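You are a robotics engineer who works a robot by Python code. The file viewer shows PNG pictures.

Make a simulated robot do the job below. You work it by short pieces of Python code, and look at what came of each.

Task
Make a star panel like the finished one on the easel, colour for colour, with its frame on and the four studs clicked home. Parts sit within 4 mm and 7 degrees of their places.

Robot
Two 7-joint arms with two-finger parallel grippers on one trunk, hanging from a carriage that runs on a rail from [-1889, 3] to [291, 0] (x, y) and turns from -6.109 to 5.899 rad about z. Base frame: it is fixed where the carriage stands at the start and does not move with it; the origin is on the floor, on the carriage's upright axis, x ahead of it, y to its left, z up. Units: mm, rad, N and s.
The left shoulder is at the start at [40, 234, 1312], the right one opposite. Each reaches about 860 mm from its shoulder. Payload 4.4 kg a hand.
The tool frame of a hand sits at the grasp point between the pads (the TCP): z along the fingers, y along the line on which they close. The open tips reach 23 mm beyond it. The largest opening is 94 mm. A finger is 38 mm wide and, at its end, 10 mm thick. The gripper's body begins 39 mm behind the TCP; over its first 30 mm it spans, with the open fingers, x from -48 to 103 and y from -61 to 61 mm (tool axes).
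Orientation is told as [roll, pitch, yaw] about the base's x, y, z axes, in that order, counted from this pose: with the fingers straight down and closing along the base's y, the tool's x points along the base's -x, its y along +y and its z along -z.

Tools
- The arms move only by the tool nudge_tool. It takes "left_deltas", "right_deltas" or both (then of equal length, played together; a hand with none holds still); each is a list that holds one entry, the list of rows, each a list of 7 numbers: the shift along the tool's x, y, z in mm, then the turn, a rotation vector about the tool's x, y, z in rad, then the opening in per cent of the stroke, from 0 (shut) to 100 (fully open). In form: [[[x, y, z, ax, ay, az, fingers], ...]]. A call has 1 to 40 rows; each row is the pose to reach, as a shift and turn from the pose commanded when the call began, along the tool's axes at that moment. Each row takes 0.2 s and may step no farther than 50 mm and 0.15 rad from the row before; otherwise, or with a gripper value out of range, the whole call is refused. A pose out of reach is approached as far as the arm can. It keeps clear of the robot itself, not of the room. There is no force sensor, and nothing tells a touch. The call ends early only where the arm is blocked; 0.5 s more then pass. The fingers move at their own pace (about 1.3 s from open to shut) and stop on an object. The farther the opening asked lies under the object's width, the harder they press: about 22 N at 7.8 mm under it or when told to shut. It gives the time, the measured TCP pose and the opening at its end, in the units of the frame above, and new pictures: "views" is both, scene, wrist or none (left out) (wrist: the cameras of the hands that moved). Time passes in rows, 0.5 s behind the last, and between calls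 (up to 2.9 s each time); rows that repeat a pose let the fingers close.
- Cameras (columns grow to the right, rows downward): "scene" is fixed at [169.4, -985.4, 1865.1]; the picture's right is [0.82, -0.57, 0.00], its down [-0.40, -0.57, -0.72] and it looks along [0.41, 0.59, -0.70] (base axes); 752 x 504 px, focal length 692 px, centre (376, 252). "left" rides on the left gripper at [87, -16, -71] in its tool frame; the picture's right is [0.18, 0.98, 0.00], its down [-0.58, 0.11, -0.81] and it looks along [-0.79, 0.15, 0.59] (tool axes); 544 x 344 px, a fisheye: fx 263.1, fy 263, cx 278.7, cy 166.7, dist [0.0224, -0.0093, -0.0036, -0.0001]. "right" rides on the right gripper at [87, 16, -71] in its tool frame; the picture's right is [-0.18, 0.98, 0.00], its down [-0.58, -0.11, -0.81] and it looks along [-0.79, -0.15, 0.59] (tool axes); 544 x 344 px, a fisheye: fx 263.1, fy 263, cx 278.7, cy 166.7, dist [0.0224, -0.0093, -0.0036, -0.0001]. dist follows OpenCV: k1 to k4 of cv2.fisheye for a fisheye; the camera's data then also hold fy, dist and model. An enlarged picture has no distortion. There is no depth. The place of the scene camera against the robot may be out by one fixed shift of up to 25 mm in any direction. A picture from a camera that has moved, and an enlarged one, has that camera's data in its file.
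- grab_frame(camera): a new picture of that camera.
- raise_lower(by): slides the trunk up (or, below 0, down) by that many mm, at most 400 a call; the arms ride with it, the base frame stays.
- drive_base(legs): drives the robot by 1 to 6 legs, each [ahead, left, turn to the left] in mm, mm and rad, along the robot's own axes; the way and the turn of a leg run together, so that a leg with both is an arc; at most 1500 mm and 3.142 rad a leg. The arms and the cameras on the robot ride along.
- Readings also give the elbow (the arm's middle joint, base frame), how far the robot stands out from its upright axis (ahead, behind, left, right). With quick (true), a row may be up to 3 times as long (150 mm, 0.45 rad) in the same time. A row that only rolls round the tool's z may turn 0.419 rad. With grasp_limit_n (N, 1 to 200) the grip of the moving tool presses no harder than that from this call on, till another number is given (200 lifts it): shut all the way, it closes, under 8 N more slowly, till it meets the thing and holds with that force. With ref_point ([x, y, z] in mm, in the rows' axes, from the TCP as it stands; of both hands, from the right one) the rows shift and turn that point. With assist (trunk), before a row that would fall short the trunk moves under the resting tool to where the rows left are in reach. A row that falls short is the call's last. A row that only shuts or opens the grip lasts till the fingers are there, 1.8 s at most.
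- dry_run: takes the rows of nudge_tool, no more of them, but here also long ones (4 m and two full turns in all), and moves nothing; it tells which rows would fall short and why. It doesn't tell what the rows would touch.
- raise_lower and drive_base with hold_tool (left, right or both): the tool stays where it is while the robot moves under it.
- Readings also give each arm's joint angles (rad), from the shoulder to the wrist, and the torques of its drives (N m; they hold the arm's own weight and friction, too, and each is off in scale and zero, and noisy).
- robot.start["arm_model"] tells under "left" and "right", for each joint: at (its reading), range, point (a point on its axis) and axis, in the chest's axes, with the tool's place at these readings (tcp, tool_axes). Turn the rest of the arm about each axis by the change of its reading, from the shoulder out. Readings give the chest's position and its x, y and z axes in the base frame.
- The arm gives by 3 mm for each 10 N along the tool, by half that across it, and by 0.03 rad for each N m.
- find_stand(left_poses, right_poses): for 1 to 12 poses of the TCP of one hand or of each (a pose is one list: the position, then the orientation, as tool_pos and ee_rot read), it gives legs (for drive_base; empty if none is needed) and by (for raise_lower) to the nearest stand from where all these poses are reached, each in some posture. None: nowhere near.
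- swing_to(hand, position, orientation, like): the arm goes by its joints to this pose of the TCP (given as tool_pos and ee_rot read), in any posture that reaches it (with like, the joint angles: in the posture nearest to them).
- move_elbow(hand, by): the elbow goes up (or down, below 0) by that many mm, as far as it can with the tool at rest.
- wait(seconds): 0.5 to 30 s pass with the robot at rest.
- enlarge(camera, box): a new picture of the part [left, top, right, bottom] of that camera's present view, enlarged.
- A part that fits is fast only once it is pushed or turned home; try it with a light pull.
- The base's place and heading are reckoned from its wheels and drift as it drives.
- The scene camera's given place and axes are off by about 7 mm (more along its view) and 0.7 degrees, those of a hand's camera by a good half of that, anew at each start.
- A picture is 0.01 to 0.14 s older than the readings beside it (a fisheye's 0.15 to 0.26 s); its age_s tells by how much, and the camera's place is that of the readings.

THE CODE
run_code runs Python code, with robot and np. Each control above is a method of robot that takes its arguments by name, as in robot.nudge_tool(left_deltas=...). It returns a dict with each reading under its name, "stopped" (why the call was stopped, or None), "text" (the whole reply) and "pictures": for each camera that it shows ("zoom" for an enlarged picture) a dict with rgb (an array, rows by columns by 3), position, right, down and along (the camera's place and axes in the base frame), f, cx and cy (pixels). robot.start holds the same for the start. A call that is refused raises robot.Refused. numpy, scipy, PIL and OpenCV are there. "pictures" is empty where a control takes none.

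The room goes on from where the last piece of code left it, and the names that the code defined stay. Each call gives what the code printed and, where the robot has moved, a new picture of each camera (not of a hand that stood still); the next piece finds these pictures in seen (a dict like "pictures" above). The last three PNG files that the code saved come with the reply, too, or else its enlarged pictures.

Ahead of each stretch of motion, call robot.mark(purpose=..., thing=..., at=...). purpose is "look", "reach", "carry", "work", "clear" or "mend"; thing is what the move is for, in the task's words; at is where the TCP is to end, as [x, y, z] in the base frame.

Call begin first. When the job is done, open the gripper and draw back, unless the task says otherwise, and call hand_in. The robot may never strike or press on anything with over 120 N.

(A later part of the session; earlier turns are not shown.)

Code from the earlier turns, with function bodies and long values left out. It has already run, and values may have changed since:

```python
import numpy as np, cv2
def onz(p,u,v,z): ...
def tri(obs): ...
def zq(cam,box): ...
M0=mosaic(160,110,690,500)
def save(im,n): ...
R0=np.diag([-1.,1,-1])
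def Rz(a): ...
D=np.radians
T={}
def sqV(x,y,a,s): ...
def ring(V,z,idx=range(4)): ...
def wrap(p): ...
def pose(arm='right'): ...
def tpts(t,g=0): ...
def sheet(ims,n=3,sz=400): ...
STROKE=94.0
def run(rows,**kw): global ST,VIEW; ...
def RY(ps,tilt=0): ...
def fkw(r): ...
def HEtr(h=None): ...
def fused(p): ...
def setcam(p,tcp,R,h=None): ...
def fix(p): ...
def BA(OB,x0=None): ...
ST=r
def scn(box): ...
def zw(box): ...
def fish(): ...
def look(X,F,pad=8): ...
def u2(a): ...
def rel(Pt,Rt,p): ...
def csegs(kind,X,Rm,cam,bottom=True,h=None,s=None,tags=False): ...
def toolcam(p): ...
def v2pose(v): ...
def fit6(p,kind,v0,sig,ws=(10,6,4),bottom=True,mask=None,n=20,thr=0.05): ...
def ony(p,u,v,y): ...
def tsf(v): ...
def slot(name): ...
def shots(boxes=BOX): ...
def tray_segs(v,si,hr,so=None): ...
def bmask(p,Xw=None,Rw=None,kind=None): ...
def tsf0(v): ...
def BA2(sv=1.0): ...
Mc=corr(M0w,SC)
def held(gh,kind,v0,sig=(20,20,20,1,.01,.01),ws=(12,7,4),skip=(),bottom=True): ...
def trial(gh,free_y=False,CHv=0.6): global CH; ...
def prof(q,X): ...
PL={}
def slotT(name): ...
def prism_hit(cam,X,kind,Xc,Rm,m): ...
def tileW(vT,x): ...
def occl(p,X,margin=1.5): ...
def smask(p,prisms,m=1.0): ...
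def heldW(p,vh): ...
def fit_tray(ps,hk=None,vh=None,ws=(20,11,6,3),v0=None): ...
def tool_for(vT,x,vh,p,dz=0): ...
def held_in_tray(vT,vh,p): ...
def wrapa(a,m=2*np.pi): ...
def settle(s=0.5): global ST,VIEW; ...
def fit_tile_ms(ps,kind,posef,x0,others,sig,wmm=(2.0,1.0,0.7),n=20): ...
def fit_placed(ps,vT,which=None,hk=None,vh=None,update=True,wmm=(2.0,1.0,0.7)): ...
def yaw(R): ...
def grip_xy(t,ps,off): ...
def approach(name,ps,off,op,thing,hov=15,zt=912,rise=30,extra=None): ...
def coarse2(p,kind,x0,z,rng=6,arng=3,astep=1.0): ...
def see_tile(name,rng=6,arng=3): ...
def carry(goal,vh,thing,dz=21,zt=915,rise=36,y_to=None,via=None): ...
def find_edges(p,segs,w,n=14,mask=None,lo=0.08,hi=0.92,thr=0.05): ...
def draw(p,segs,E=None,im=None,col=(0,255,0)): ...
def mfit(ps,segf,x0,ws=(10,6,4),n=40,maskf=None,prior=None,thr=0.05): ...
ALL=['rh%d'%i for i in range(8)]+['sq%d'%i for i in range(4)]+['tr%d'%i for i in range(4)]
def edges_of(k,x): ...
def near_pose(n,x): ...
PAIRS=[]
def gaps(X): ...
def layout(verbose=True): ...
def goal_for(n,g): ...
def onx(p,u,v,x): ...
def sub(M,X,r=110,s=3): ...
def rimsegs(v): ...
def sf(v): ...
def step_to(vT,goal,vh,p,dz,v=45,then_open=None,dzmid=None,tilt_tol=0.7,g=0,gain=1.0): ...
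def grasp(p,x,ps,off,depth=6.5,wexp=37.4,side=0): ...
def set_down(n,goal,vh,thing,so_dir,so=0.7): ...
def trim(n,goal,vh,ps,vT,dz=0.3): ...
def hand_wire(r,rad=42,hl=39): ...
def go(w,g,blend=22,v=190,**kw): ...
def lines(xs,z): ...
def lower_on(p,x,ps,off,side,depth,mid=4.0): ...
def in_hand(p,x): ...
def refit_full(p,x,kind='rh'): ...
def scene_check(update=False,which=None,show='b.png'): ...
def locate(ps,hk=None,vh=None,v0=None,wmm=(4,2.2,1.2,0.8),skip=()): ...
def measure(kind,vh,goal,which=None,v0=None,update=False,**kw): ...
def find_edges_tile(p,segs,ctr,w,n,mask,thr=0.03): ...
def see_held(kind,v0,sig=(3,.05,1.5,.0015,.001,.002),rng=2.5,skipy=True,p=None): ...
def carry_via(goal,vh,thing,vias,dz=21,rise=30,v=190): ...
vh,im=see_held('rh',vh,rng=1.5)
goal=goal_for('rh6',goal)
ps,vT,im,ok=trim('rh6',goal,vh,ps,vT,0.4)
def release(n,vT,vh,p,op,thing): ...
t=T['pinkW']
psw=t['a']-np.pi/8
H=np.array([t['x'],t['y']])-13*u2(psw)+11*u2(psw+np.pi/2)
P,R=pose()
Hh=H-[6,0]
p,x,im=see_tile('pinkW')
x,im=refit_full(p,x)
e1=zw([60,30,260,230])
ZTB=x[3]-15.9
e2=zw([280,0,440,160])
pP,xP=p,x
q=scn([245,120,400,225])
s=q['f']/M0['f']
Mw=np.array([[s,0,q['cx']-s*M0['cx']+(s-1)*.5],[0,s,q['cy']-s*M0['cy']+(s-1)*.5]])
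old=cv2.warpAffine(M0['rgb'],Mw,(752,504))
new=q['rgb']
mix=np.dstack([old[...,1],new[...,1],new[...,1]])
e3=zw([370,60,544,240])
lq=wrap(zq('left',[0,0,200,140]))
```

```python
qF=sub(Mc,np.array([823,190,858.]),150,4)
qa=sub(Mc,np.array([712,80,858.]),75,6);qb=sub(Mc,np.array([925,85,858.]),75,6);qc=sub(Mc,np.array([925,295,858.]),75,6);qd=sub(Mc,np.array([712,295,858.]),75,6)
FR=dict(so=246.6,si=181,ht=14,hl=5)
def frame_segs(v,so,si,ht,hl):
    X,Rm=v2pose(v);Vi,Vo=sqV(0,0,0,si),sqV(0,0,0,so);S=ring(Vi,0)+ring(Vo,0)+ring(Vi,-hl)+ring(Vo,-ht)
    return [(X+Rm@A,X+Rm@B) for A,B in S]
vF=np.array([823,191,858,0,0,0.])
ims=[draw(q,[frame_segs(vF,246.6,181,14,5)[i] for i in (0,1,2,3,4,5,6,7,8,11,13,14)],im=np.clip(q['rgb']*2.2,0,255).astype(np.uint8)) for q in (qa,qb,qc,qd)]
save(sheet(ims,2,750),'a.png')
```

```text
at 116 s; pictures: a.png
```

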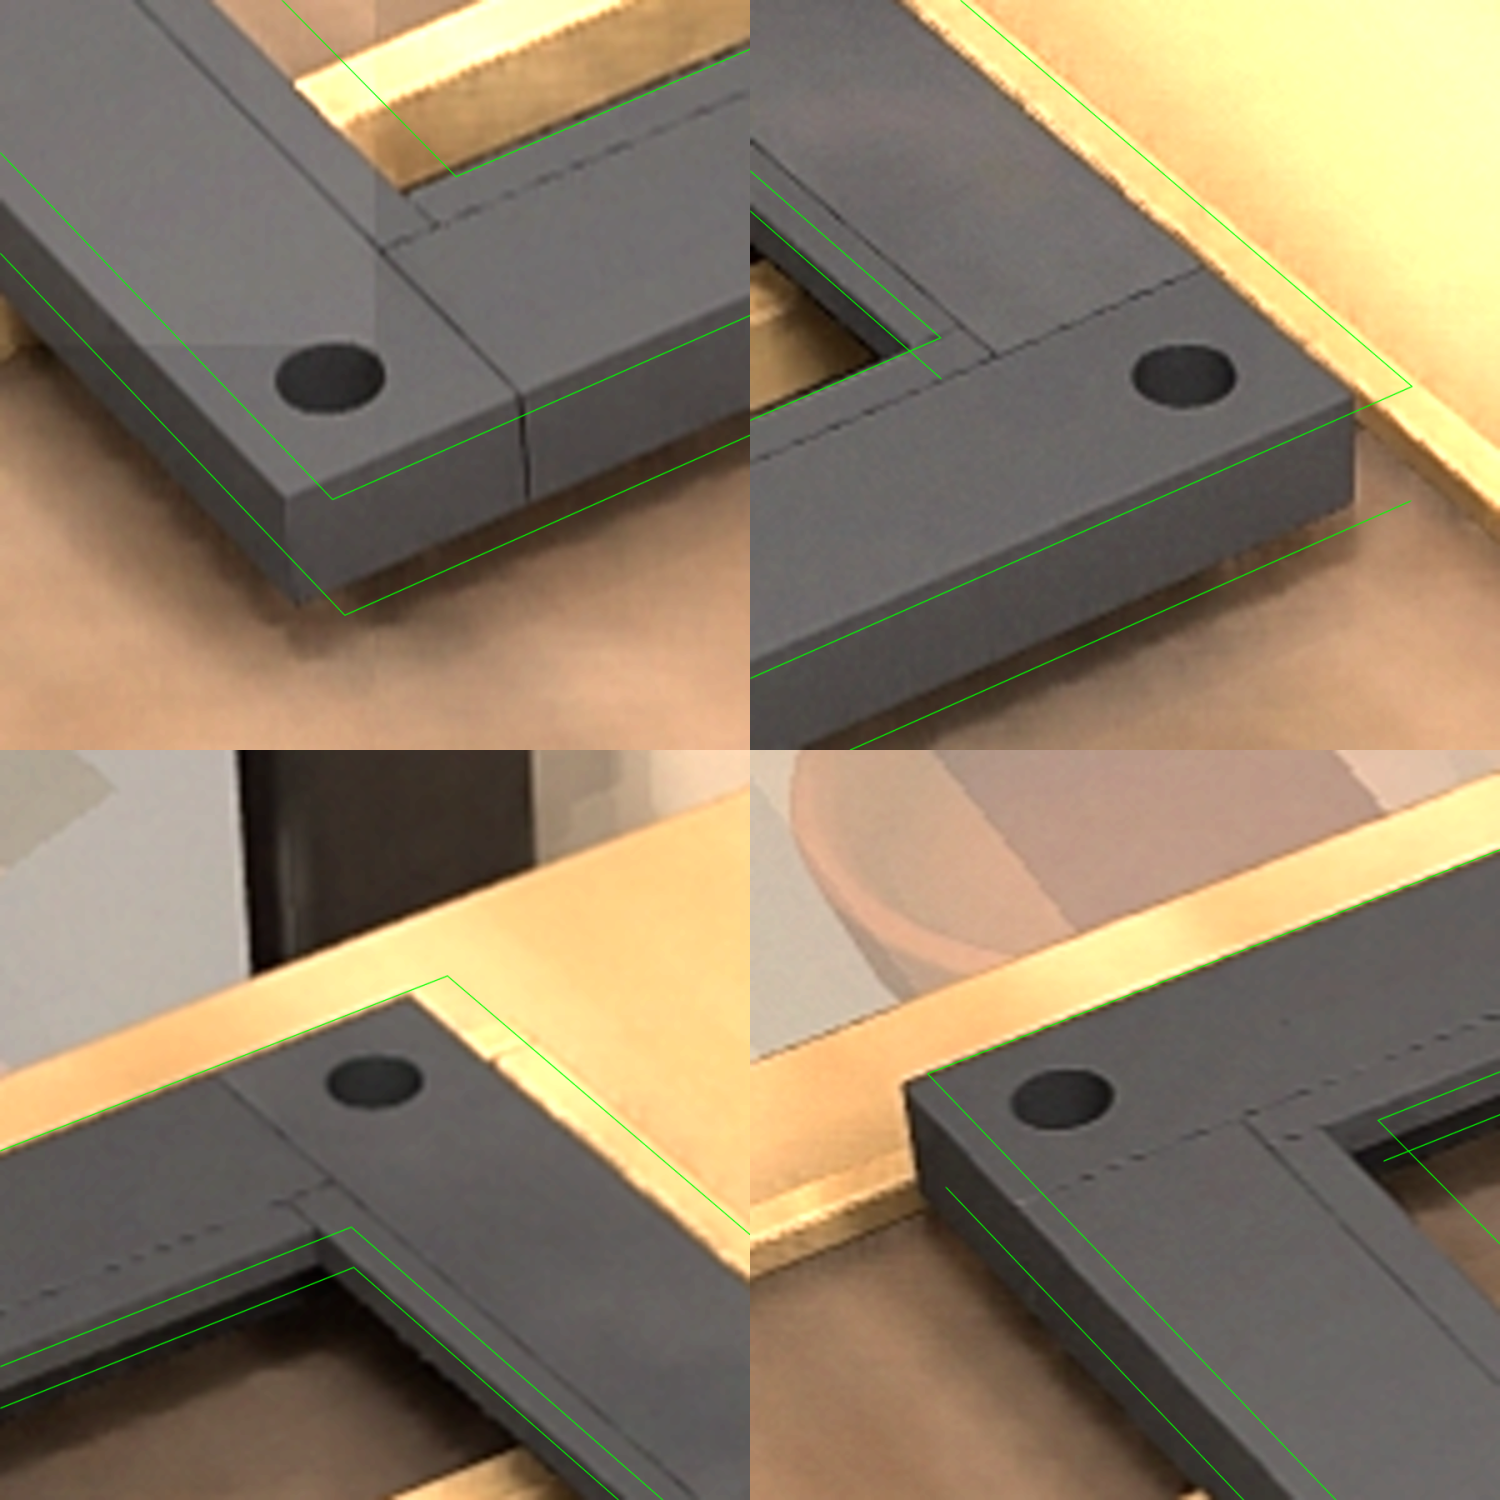

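```python
s9=900/750
def pt(q,u,v): return (q,(u%750)*s9,(v%750)*s9)
outer=[pt(qc,409,995),pt(qd,903,1083),pt(qa,287,496),pt(qb,1355,396)]
inner=[pt(qc,320,1230),pt(qd,1326,1129),pt(qa,408,192),pt(qb,909,343)]
holes=[pt(qc,375,1082),pt(qd,1063,1099),pt(qa,330,378),pt(qb,1184,376)]
e4=zw([385,130,430,175]);g4=cv2.GaussianBlur(e4['rgb'][...,1],(0,0),2)
hz=tri([holes[3],(e3,91/1.5,450/1.5)]);print('hole',hz,'inner corner',tri([inner[3],(e3,194/1.5,464/1.5)]))
for z in (854,857,860):
    O=np.array([onz(*q,z)[:2] for q in outer]);I=np.array([onz(*q,z)[:2] for q in inner]);Hh=np.array([onz(*q,z)[:2] for q in holes])
    L=lambda V:np.linalg.norm(V-np.roll(V,1,0),axis=1)
    print(z,O.mean(0),L(O),L(I),L(Hh),O[3])
idx=(2,3,0,6,14,8,11)
sf=lambda v:[frame_segs([v[0],v[1],v[2],v[3],0,0],246.6,v[4],v[5],v[6])[i] for i in idx]
e5=zw([400,40,544,200])
v,Es,info=mfit([e3,e5],sf,[818.5,192,857,0.003,181.5,13,4.5],ws=(16,9,5,3),maskf=lambda p:smask(p,[]),thr=0.02,prior=lambda v:[(v[4]-181.5)*3,(v[3]-0.003)/0.001]);print(v,info)
vFh=v;Xc=v[:2]+Rz(v[3])[:2,:2]@[123.3,-123.3];Rh=pP['R']@R0;print('corner',Xc,'in hand',Rh.T@(np.r_[Xc,v[2]]-pP['tcp']),'finger outer faces',65.4/2+10,65.4/2+13)
save(sheet([draw(q,sf(v),E,im=np.clip(q['rgb']*1.8,0,255).astype(np.uint8)) for q,E in zip((e3,e5),Es)],2,750),'a.png')
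```

```text
hole (array([930.1,  83. , 856.7]), [0.2, 0.2]) inner corner (array([912.4, 104.4, 854.9]), [0.4, 0.4])
854 [821.46 196.72] [244.92 245.06 244.77 245.31] [182.04 183.69 182.75 183.51] [221.23 221.75 221.12 221.9 ] [943.96  73.87]
857 [819.54 193.23] [244.21 244.35 244.06 244.6 ] [181.51 183.16 182.22 182.98] [220.59 221.11 220.48 221.26] [941.68  70.74]
860 [817.61 189.74] [243.5  243.64 243.35 243.89] [180.98 182.63 181.69 182.45] [219.95 220.47 219.84 220.62] [939.4   67.61]
[820.48 198.46 853.83  -0.   178.81  13.05   4.48] 0:39/-0.0 1:7/0.8 2:51/-0.0 3:31/0.0 4:33/-0.0 5:52/0.0 6:10/-0.4
corner [943.56  74.94] in hand [ 19.63  49.64 -11.99] finger outer faces 42.7 45.7
at 116 s; pictures: a.png
```

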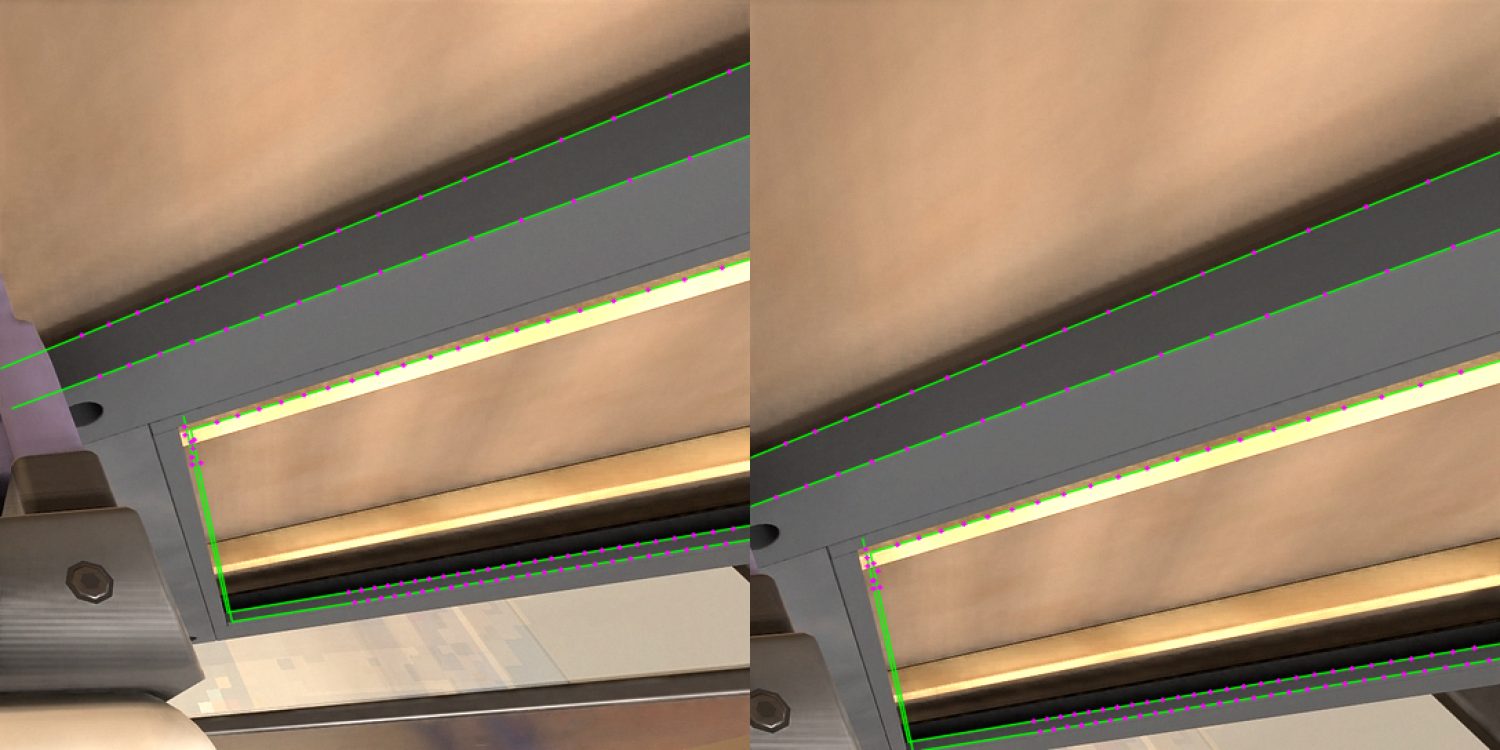

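```python
psw=xP[2]-np.pi/8
lower_on(pP,xP,psw,-13,10.5,2.6,mid=4)
p,x,im=see_tile('pinkW');x,im=refit_full(p,x);X=in_hand(p,x);print(ST['right_joint torques']);save(im,'a.png')
```

```text
rows 5 stopped None tcp [986.9, 40.4, 856.6] rot [ 0.11 -0.06 65.26] w 65.5 q [0.909, 0.298, -0.867, 0.71, 0.826, -1.367, -0.436] chest z 1312.9
settled 118.1 [986.9, 40.4, 856.5] [ 0.23 -0.06 65.26] 65.4 [0.909, 0.298, -0.866, 0.709, 0.827, -1.367, -0.438]
pinkW seen d [-0.95  1.44] da 0.19 dz -0.25 0:19/-0.01 1:20/-0.03 2:20/0.00 3:20/-0.02
[1000.93   45.64    1.53  834.7 ] ('near', 0):24/-0.1 ('near', 1):24/-0.2 ('far', 2):24/-0.0 ('far', 3):24/-0.0 ('bot', 1):24/0.1
tile in hand axes [ 12.1  -10.56 -21.17] depth 1.63 yaw 22.7
[19.0, 2.1, 3.75, 4.16, -0.14, -0.05, 0.11]
at 118 s; pictures: scene, right, a.png
```

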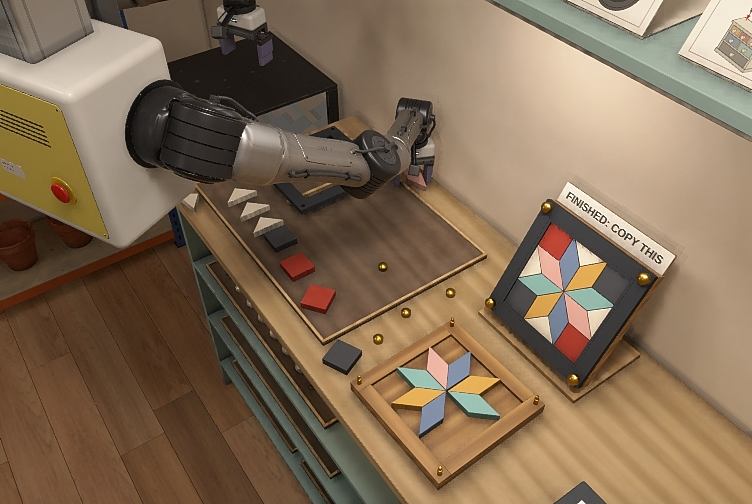

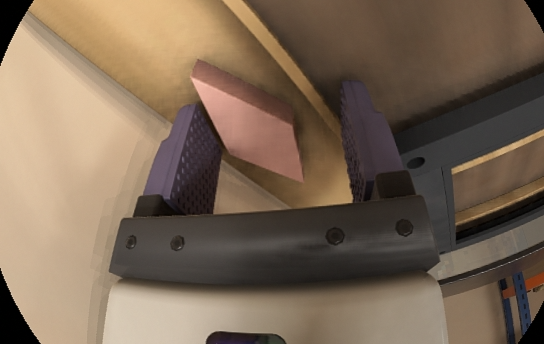

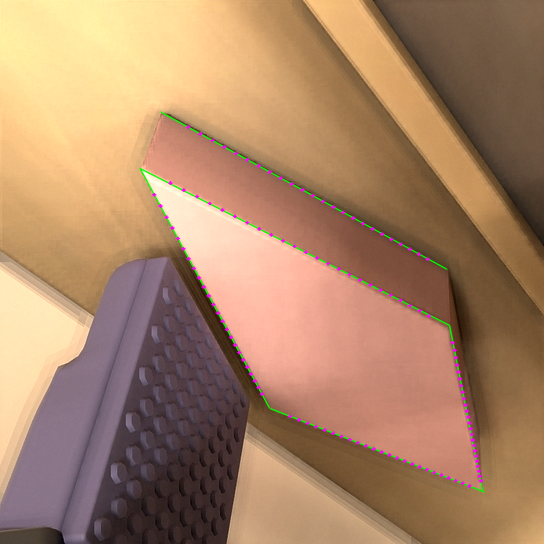

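```python
run([[0,0,0.4,0,0,0,65.4/94*100],[0,0,0.4,0,0,0,0]]);assert abs(ST['right_gripper_width']-37.5)<1.5
vh,im=see_held('rh',[12.1,0,-21.1,np.pi/8,0,0]);save(im,'a.png')
assert vh[2]>-21.6
goal=slotT('rh5');goal[2]-=np.pi;goal=goal_for('rh5',goal)
P,R=pose()
carry_via(goal,vh,'pink rhombus tile',[[P[0]-25,P[1]-30,900],[770,-220,915],[680,-400,915]],rise=24,dz=22,v=180)
vh,im=see_held('rh',vh,rng=1.5);save(im,'a.png')
ps,vT,im=measure('rh',vh,goal,which=['rh6','rh4']);save(im,'b.png')
```

```text
rows 2 stopped None tcp [987.2, 40.6, 856.6] rot [ 0.34  0.17 65.32] w 37.4 q [0.913, 0.293, -0.867, 0.696, 0.827, -1.368, -0.447] chest z 1312.9
held [ 11.71   0.   -21.  ] [22.5  -0.   -0.02] near1:24/-0.11 far2:24/0.01 far3:24/-0.05 bot1:24/0.06
min gap of free slots 0.56 {'rh5': 1.3, 'sq0': 0.81, 'sq1': 1.01, 'sq2': 1.16, 'sq3': 0.56, 'tr0': 1.17, 'tr1': 1.08, 'tr2': 0.89, 'tr3': 1.21}
rh5 aim off slot [0.35 0.81] -0.02
rows 23 stopped None tcp [635.2, -551.8, 895.3] rot [-0.23 -0.06 46.98] w 37.4 q [-0.499, 1.871, -1.112, 1.792, 1.004, 0.072, 0.321] chest z 1313.1
settled 124.7 [635.0, -551.5, 895.3] [-0.23 -0.06 46.98] 37.4 [-0.499, 1.871, -1.112, 1.794, 1.004, 0.07, 0.321]
held [ 11.52   0.01 -20.88] [22.48 -0.   -0.05] near1:24/-0.06 far2:24/0.05 far3:24/-0.10 bot1:24/0.00
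loc [ 661.08 -494.15  844.71] 1.99 rim:252/0.03 rh4:40/0.04 rh6:5/0.02 rh3:65/0.04 rh2:40/0.06 rh0:8/0.09 rh7:14/0.02
  rh6 off slot [ 0.73 -0.19] 3.48 deg | moved [0.09 0.11] 1:1/0.02 3:4/0.00 WEAK
  rh4 off slot [-0.84  0.01] -0.09 deg | moved [ 0.03 -0.07] 0:14/-0.00 1:33/0.00 2:20/0.00 
held err [-0.14 -1.76] 0.07 deg height 21.50 tilt [-0.24 -0.05]
at 125 s; pictures: scene, right, a.png, b.png
```

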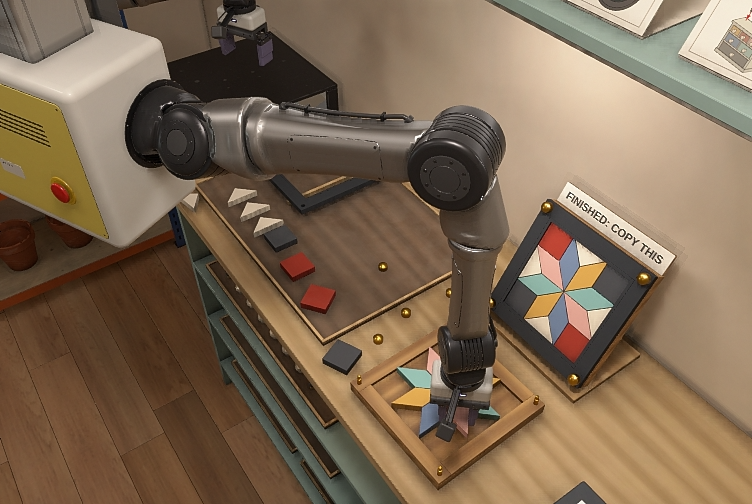

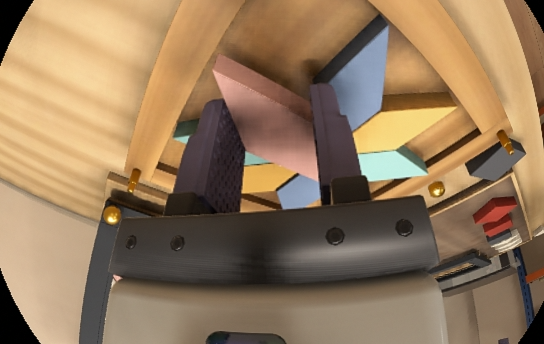

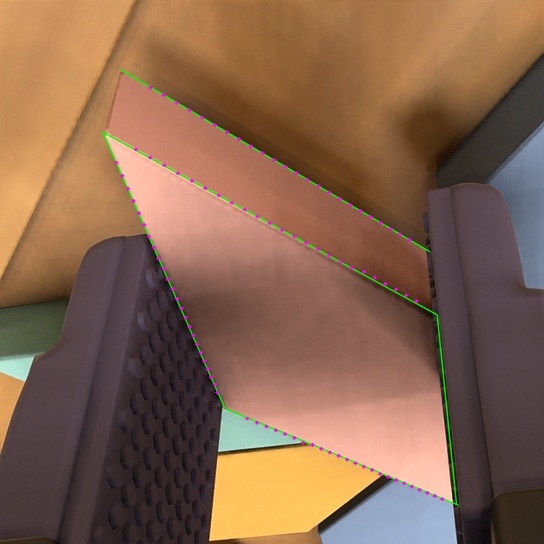

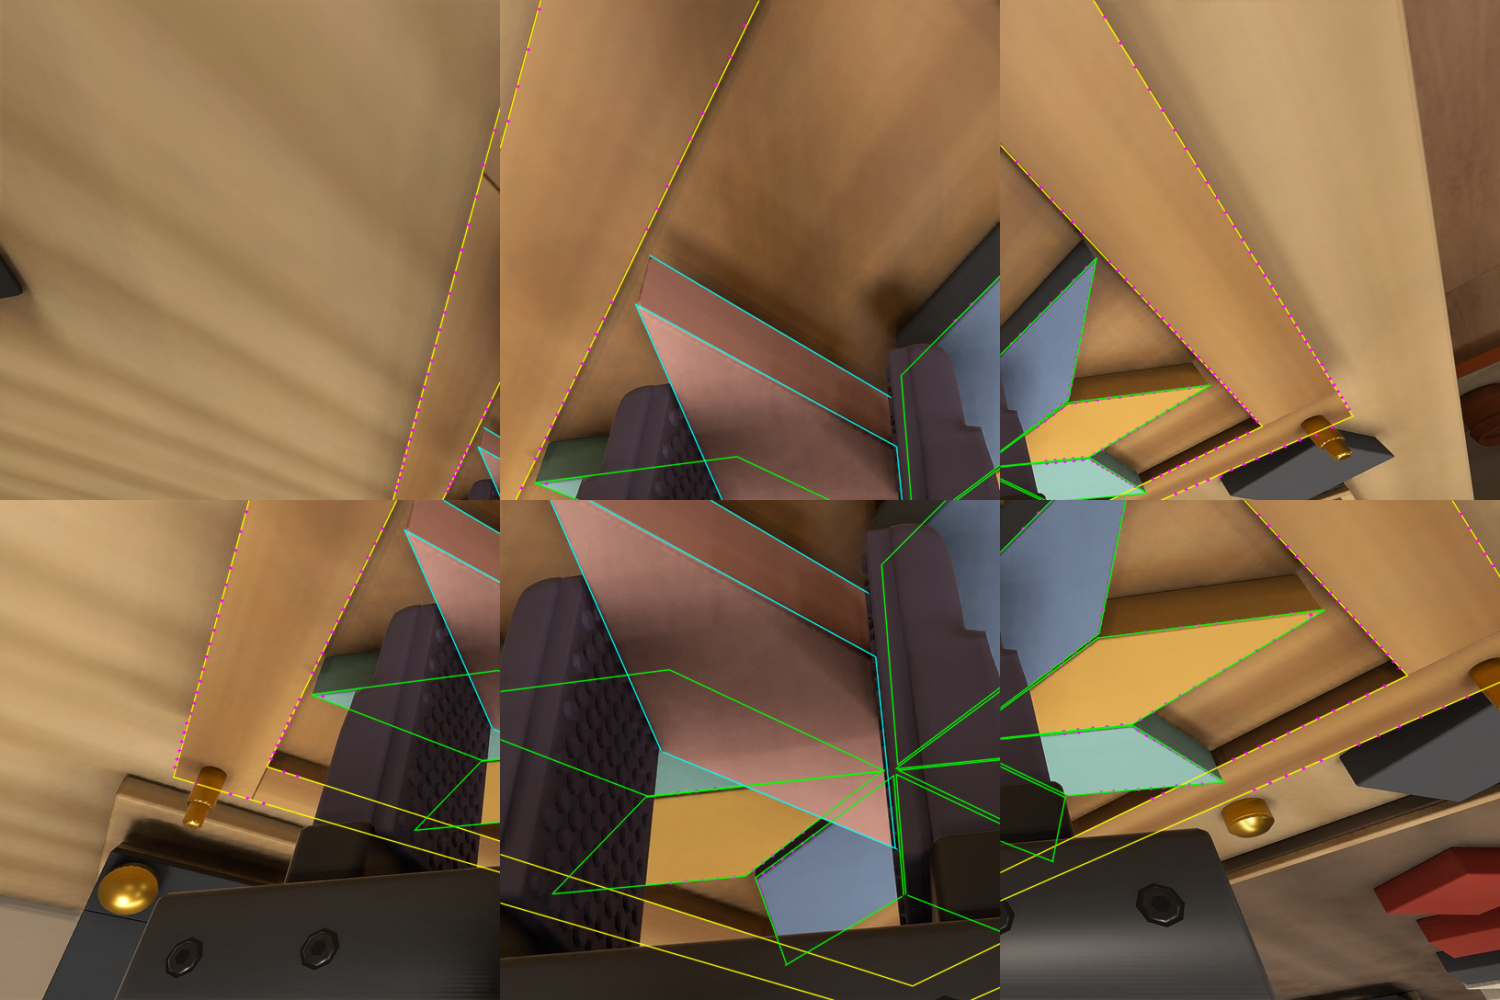

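```python
def held_gaps(n,vT,vh,p):
    x,dz,tl=held_in_tray(vT,vh,p);X={m:slotT(m) for m in ALL};X.update({m:near_pose(m,xx) for m,(k,xx) in PL.items()});X[n]=near_pose(n,x)
    G=gaps(X);out={}
    for g_,(a_,ea,b_,eb) in zip(G,PAIRS):
        if n in(a_,b_):
            o=b_ if a_==n else a_
            if o is None or o in PL: out[o or 'rim%s'%eb]=g_.round(1).tolist()
    print('gaps',out);return min(min(v_) for v_ in out.values()),dz
step_to(vT,goal+[0,-0.5,0],vh,ps[0],10.5,v=35);settle()
ps,vT,im=measure('rh',vh,goal,v0=vT);mg,dz=held_gaps('rh5',vT,vh,ps[0])
if mg>0 and dz<13:
    step_to(vT,goal,vh,ps[0],2.6,v=35);settle()
    ps,vT,im=measure('rh',vh,goal,v0=vT);mg,dz=held_gaps('rh5',vT,vh,ps[0])
save(im,'b.png')
```

```text
rows 4 stopped None tcp [634.4, -552.4, 882.9] rot [-0.23  0.   46.98] w 37.4 q [-0.515, 1.836, -1.086, 1.768, 0.993, 0.054, 0.321] chest z 1313.1
settled 126.3 [634.5, -552.3, 883.1] [-0.23  0.   46.98] 37.4 [-0.513, 1.836, -1.086, 1.77, 0.993, 0.054, 0.321]
loc [ 661.37 -494.57  845.76] 1.99 rim:236/0.04 rh4:43/0.05 rh3:60/0.04 rh2:17/0.13 rh6:10/0.02 rh0:5/0.03 rh7:14/0.05
held err [-1.23 -1.34] 0.05 deg height 8.48 tilt [-0.2  -0.04]
gaps {'rh4': [1.4, 1.5], 'rh6': [2.6, 2.6]}
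rows 3 stopped None tcp [634.8, -548.6, 877.7] rot [-0.11 -0.11 47.15] w 37.4 q [-0.543, 1.824, -1.054, 1.758, 0.988, 0.049, 0.328] chest z 1313.1
settled 127.6 [634.8, -548.6, 877.7] [-0.11  0.   47.15] 37.4 [-0.545, 1.824, -1.052, 1.758, 0.988, 0.049, 0.328]
loc [ 660.49 -493.03  845.26] 2.09 rim:230/0.04 rh4:47/0.05 rh3:59/0.06 rh2:11/0.11 rh6:11/0.01 rh0:4/0.00 rh7:13/0.03
held err [-0.07 -0.2 ] 0.08 deg height 3.12 tilt [-0.13 -0.07]
gaps {'rh4': [1.4, 1.5], 'rh6': [1.5, 1.4]}
at 128 s; pictures: scene, right, b.png
```

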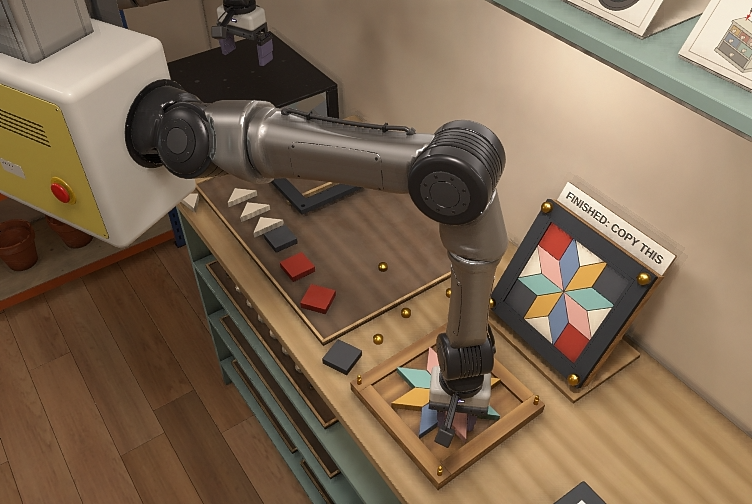

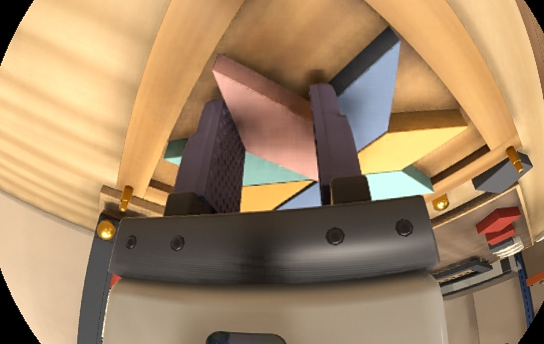

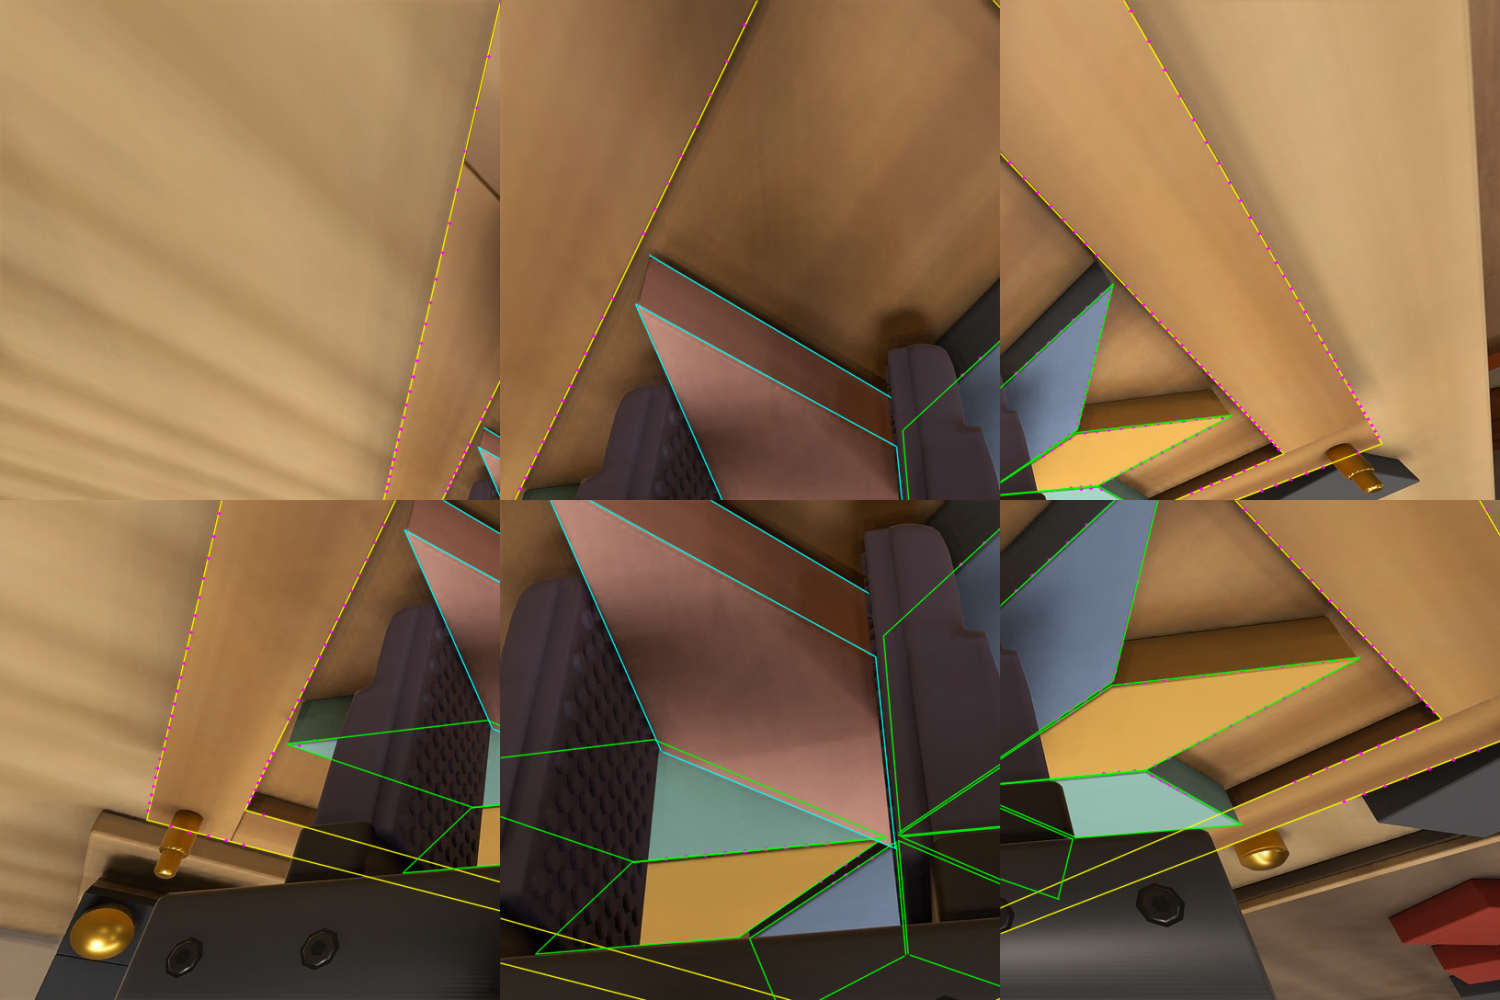

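```python
release('rh5',vT,vh,ps[0],47,'pink rhombus tile')
def see_tile(name,rng=6,arng=3):
    t=T[name];F=fish();p=look(tpts(t,12),F)
    v=coarse2(p,t['k'],np.array([t['x'],t['y'],t['a']]),t['z'],rng,arng)
    x,Es,sg,info,cnt=fit_tile_ms([p],t['k'],lambda x:(np.r_[x[0],x[1],x[3]],Rz(x[2])),[v[0],v[1],v[2],t['z']],[],[3,3,.05,1.5],wmm=(1.6,1.0))
    x,im=refit_full(p,x,t['k'])
    print(name,'seen d',x[:2]-[t['x'],t['y']],'da %.2f'%np.degrees(x[2]-t['a']),'dz %.2f'%(x[3]-t['z']))
    return p,x,im
def reach_via(name,ps,op,thing,vias,off=0,side=0,hov=14,rise=26):
    t=T[name];xy=grip_xy(t,ps,off)+side*u2(ps+np.pi/2);P,R=pose();y0=yaw(R)
    robot.mark(purpose="reach",thing=thing,at=[float(xy[0]),float(xy[1]),float(t['z']+19)])
    pts=[P+[0,0,rise]]+[np.array(q,float) for q in vias];e=xy-pts[-1][:2];e/=np.linalg.norm(e);ze=t['z']+22.8+hov
    pts+=[np.r_[xy-25*e,ze+12],np.r_[xy,ze]];s=np.r_[0,np.cumsum(np.linalg.norm(np.diff(np.array(pts)[:,:2],axis=0),axis=1))];s/=s[-1]
    w0=ST['right_gripper_width']
    go([(q,RY(y0+(ps-y0)*f_) if i else R) for i,(q,f_) in enumerate(zip(pts,s))],g=[(0,w0),(0.2,op)] if abs(op-w0)>3 else w0);settle()
t=T['charN'];print(t)
reach_via('charN',t['a']+np.pi/2,65,'charcoal square tile',[[622,-470,905],[600,-380,900]],hov=16)
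p,x,im=see_tile('charN');save(im,'a.png')
vTS=scene_check(update=False)
```

```text
rows 1 stopped None tcp [636.0, -549.0, 876.9] rot [-0.11  0.   47.15] w 46.2 q [-0.555, 1.826, -1.044, 1.758, 0.986, 0.051, 0.332] chest z 1313.1
{'k': 'sq', 'x': np.float64(559.3707269370524), 'y': np.float64(-310.4682989709306), 'a': np.float64(0.41835428890808873), 'z': np.float64(834.9574328419699), 'mat': 0, 'sx': np.float64(568.0214282169867), 'sy': np.float64(-302.6593564963157), 'sa': np.float64(0.4230241397991351), 'sz': 830.5}
rows 13 stopped None tcp [559.7, -310.3, 873.4] rot [ -0.06   0.46 113.9 ] w 64.5 q [-0.014, 1.548, -1.292, 2.349, 0.358, -0.841, -0.229] chest z 1313.5
settled 131.9 [559.8, -310.7, 873.4] [ -0.17   0.46 113.85] 64.5 [-0.014, 1.55, -1.292, 2.349, 0.358, -0.84, -0.227]
[ 559.71 -308.96    0.42  835.8 ] ('far', 0):24/-0.1 ('far', 1):24/0.1 ('near', 2):24/0.1 ('far', 3):24/0.1 ('bot', 2):24/-0.2
charN seen d [0.34 1.51] da 0.10 dz 0.84
scene tray [ 661.28 -495.77  843.42] 1.8804567959485838 0:75/0.3 1:66/-0.7 2:86/0.1 3:85/-0.0 4:70/-0.1 5:76/-0.4 6:51/-0.5 7:53/0.2 8:65/0.2
  rh4 off slot [-1.59  0.62] -0.03 deg | moved [-0.72  0.54] 0:35/0.10 1:44/0.10 2:38/0.18 3:38/0.08 
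  rh3 off slot [ 0.38 -0.03] -0.15 deg | moved [-0.13  0.09] 0:28/0.12 1:33/0.17 2:43/0.05 3:24/0.12 
  rh2 off slot [ 0.02 -0.3 ] -0.21 deg | moved [ 0.   -0.06] 0:42/0.11 1:45/0.12 2:60/0.04 3:60/0.07 
  rh1 off slot [0.37 0.07] -0.23 deg | moved [ 0.02 -0.08] 0:44/0.20 1:60/0.08 2:64/0.08 3:53/0.11 
  rh0 off slot [0.22 0.56] -0.28 deg | moved [ 0.02 -0.04] 0:53/0.10 1:64/0.09 2:55/0.12 3:51/0.16 
  rh7 off slot [ 0.5  -1.14] 0.33 deg | moved [ 0.   -0.09] 0:28/0.33 1:49/0.01 2:59/0.00 3:51/0.00 
  rh6 off slot [ 0.67 -0.43] -0.07 deg | moved [ 0.03 -0.14] 0:30/0.13 1:57/0.02 2:48/0.05 3:28/0.02 
  rh5 off slot [0.53 0.26] 0.18 deg | moved [ 0.25 -0.35] 0:36/0.14 1:48/0.03 2:58/0.05 3:30/0.05
at 132 s; pictures: scene, right, a.png, b.png
```

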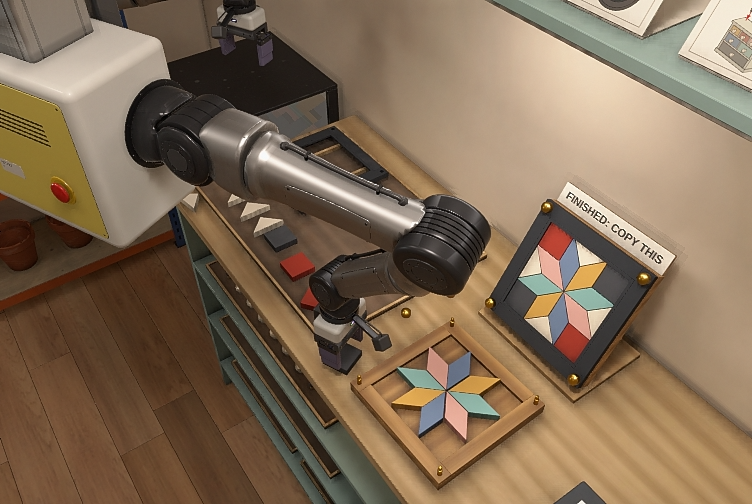

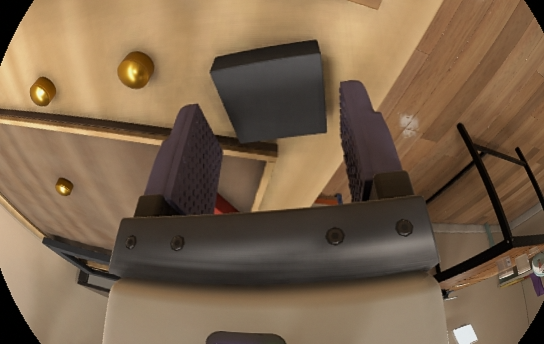

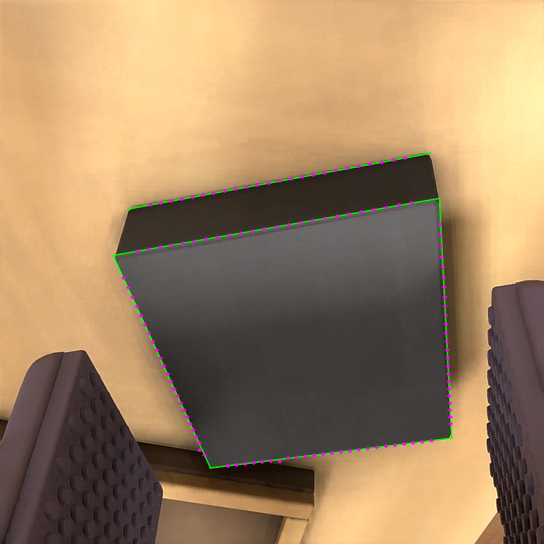

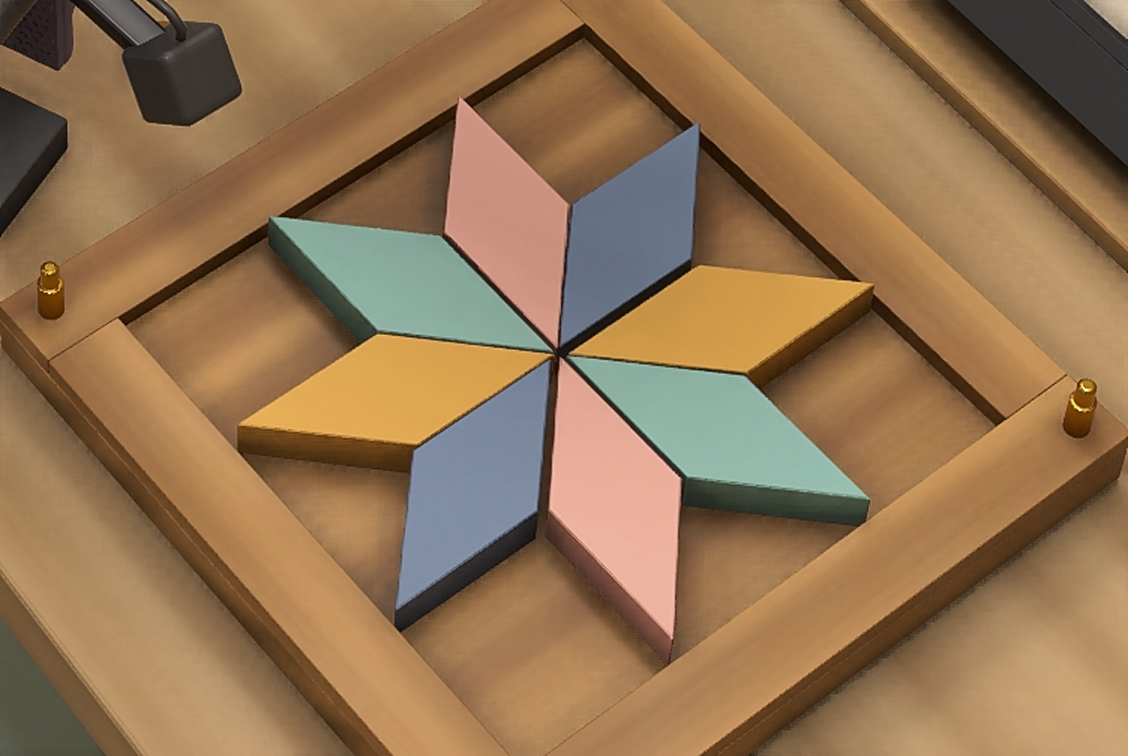

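```python
vTS=scene_check(update=True)
def pick(p,x,ps,kind,yaw_in,depth=2.8,off=0,wexp=None):
    grasp(p,x,ps,off,depth=depth,wexp=wexp or {'sq':54,'tr':37}[kind])
    vh,im=see_held(kind,[-off,0,-22.8+depth,yaw_in,0,0]);print('depth %.1f'%(22.8+vh[2]));assert vh[2]>-21.8
    return vh,im
def goal_yaw(n,psP,vh):
    g_=slotT(n);g_[2]=psP+vh[3];return goal_for(n,g_)
def insert(n,goal,vh,so):
    k=n[:2];ps,vT,im=measure(k,vh,goal);held_gaps(n,vT,vh,ps[0])
    step_to(vT,goal+np.r_[so,0],vh,ps[0],11.0,v=35,dzmid=17);settle()
    ps,vT,im=measure(k,vh,goal,v0=vT);mg,dz=held_gaps(n,vT,vh,ps[0])
    if dz>13.5: return ps,vT,im,False
    dzr=22.8+vh[2]+2.2
    step_to(vT,goal,vh,ps[0],dzr,v=25,dzmid=dz-1.0);settle()
    ps,vT,im=measure(k,vh,goal,v0=vT);mg,dz=held_gaps(n,vT,vh,ps[0])
    return ps,vT,im,(dz<7.0 and mg>-0.2 and dz>dzr-0.9)
vh,im=pick(p,x,x[2]+np.pi/2,'sq',0);save(im,'a.png')
goal=goal_yaw('sq1',np.pi/2,vh)
carry_via(goal,vh,'charcoal square tile',[[585,-345,900]],rise=30,dz=22,v=120)
vh,im=see_held('sq',vh,rng=1.5);save(im,'a.png')
ps,vT,im,ok=insert('sq1',goal,vh,[-0.4,0.4]);save(im,'b.png');print(ok)
```

```text
scene tray [ 661.27 -495.77  843.42] 1.8802629783274107 0:75/0.3 1:66/-0.7 2:86/0.1 3:85/-0.0 4:70/-0.1 5:76/-0.4 6:51/-0.5 7:53/0.2 8:65/0.2
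  rh4 off slot [-1.6   0.62] -0.04 deg | moved [-0.73  0.54] 0:35/0.10 1:44/0.09 2:38/0.18 3:38/0.08 
  rh3 off slot [0.32 0.03] -0.13 deg | moved [-0.19  0.15] 0:28/0.12 1:33/0.12 2:43/0.05 3:24/0.18 
  rh2 off slot [ 0.02 -0.29] -0.21 deg | moved [ 0.   -0.06] 0:42/0.11 1:45/0.12 2:60/0.04 3:60/0.07 
  rh1 off slot [0.37 0.07] -0.23 deg | moved [ 0.02 -0.08] 0:44/0.20 1:60/0.08 2:64/0.08 3:53/0.11 
  rh0 off slot [0.22 0.56] -0.28 deg | moved [ 0.02 -0.04] 0:53/0.10 1:64/0.10 2:55/0.12 3:51/0.16 
  rh7 off slot [ 0.5  -1.14] 0.33 deg | moved [ 0.   -0.09] 0:28/0.33 1:49/0.01 2:59/0.00 3:51/0.00 
  rh6 off slot [ 0.67 -0.43] -0.07 deg | moved [ 0.03 -0.14] 0:30/0.12 1:57/0.02 2:48/0.05 3:28/0.02 
  rh5 off slot [0.53 0.26] 0.18 deg | moved [ 0.25 -0.35] 0:36/0.14 1:48/0.03 2:58/0.05 3:30/0.05 
rows 5 stopped None tcp [559.5, -308.1, 855.8] rot [ -0.17   0.46 113.85] w 53.8 q [-0.019, 1.501, -1.295, 2.304, 0.346, -0.843, -0.23] chest z 1313.5
held [ -0.02   0.01 -20.03] [ 0.    0.   -0.02] near1:24/-0.00 far2:23/0.05 far3:24/-0.07 bot1:24/-0.02
depth 2.8
min gap of free slots 0.51 {'sq0': 0.83, 'sq1': 1.06, 'sq2': 1.37, 'sq3': 0.51, 'tr0': 1.18, 'tr1': 1.11, 'tr2': 0.65, 'tr3': 1.0}
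sq1 aim off slot [-0.04  0.12] -0.08
rows 10 stopped None tcp [593.7, -430.3, 891.8] rot [ 0.11 -0.17 92.02] w 53.8 q [-0.005, 1.794, -1.4, 2.155, 0.443, -0.389, 0.031] chest z 1313.5
settled 136.9 [593.8, -430.0, 891.9] [ 0.11 -0.17 92.13] 53.8 [-0.005, 1.794, -1.398, 2.157, 0.443, -0.389, 0.03]
held [  0.14   0.01 -20.14] [ 0.    0.   -0.04] near1:24/-0.06 far2:24/-0.01 far3:24/-0.02 bot1:24/0.04
loc [ 662.08 -495.35  845.22] 2.02 rim:90/0.02 rh4:34/0.10 rh3:58/0.10 rh2:40/0.02 rh1:60/0.07 rh0:55/0.03 rh7:40/0.03 rh6:24/0.04 rh5:25/0.01
held err [ 1.65 -0.67] 0.18 deg height 19.94 tilt [ 0.06 -0.29]
gaps {'rh2': [-0.6, -0.3], 'rh3': [0.3, 0.5], 'rim[0. 1.]': [1.7, 1.8], 'rim[-1. -0.]': [2.8, 2.9]}
rows 4 stopped None tcp [588.9, -428.5, 884.3] rot [ 0.11 -0.17 92.13] w 53.8 q [0.002, 1.768, -1.41, 2.142, 0.419, -0.398, 0.047] chest z 1313.5
settled 138.5 [588.8, -428.4, 884.3] [ 0.11 -0.17 92.13] 53.8 [0.002, 1.768, -1.41, 2.142, 0.419, -0.398, 0.047]
loc [ 661.28 -494.88  845.03] 2.04 rim:82/0.01 rh4:39/0.08 rh3:63/0.09 rh2:40/0.03 rh1:58/0.06 rh0:52/0.05 rh7:33/0.04 rh6:22/0.03 rh5:25/0.02
held err [-0.97  0.48] 0.19 deg height 10.93 tilt [ 0.07 -0.28]
gaps {'rh2': [2.0, 2.3], 'rh3': [1.5, 1.7], 'rim[0. 1.]': [0.6, 0.7], 'rim[-1. -0.]': [0.2, 0.3]}
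rows 4 stopped None tcp [590.6, -427.9, 878.8] rot [ 0.06 -0.23 91.62] w 53.8 q [0.002, 1.752, -1.41, 2.126, 0.421, -0.398, 0.051] chest z 1313.5
settled 140.0 [590.5, -428.1, 878.9] [ 0.06 -0.17 91.62] 53.8 [0.002, 1.752, -1.41, 2.126, 0.421, -0.4, 0.052]
loc [ 661.32 -494.31  845.62] 2.01 rim:91/0.02 rh4:39/0.06 rh3:45/0.07 rh2:42/0.03 rh1:60/0.05 rh0:41/0.10 rh7:31/0.05 rh6:21/0.03 rh5:26/0.04
held err [-0.35  0.09] -0.30 deg height 4.83 tilt [ 0.05 -0.27]
gaps {'rh2': [1.6, 1.4], 'rh3': [1.3, 1.1], 'rim[0. 1.]': [1.2, 0.8], 'rim[-1. -0.]': [1.0, 0.6]}
True
at 140 s; pictures: scene, right, a.png, b.png
```

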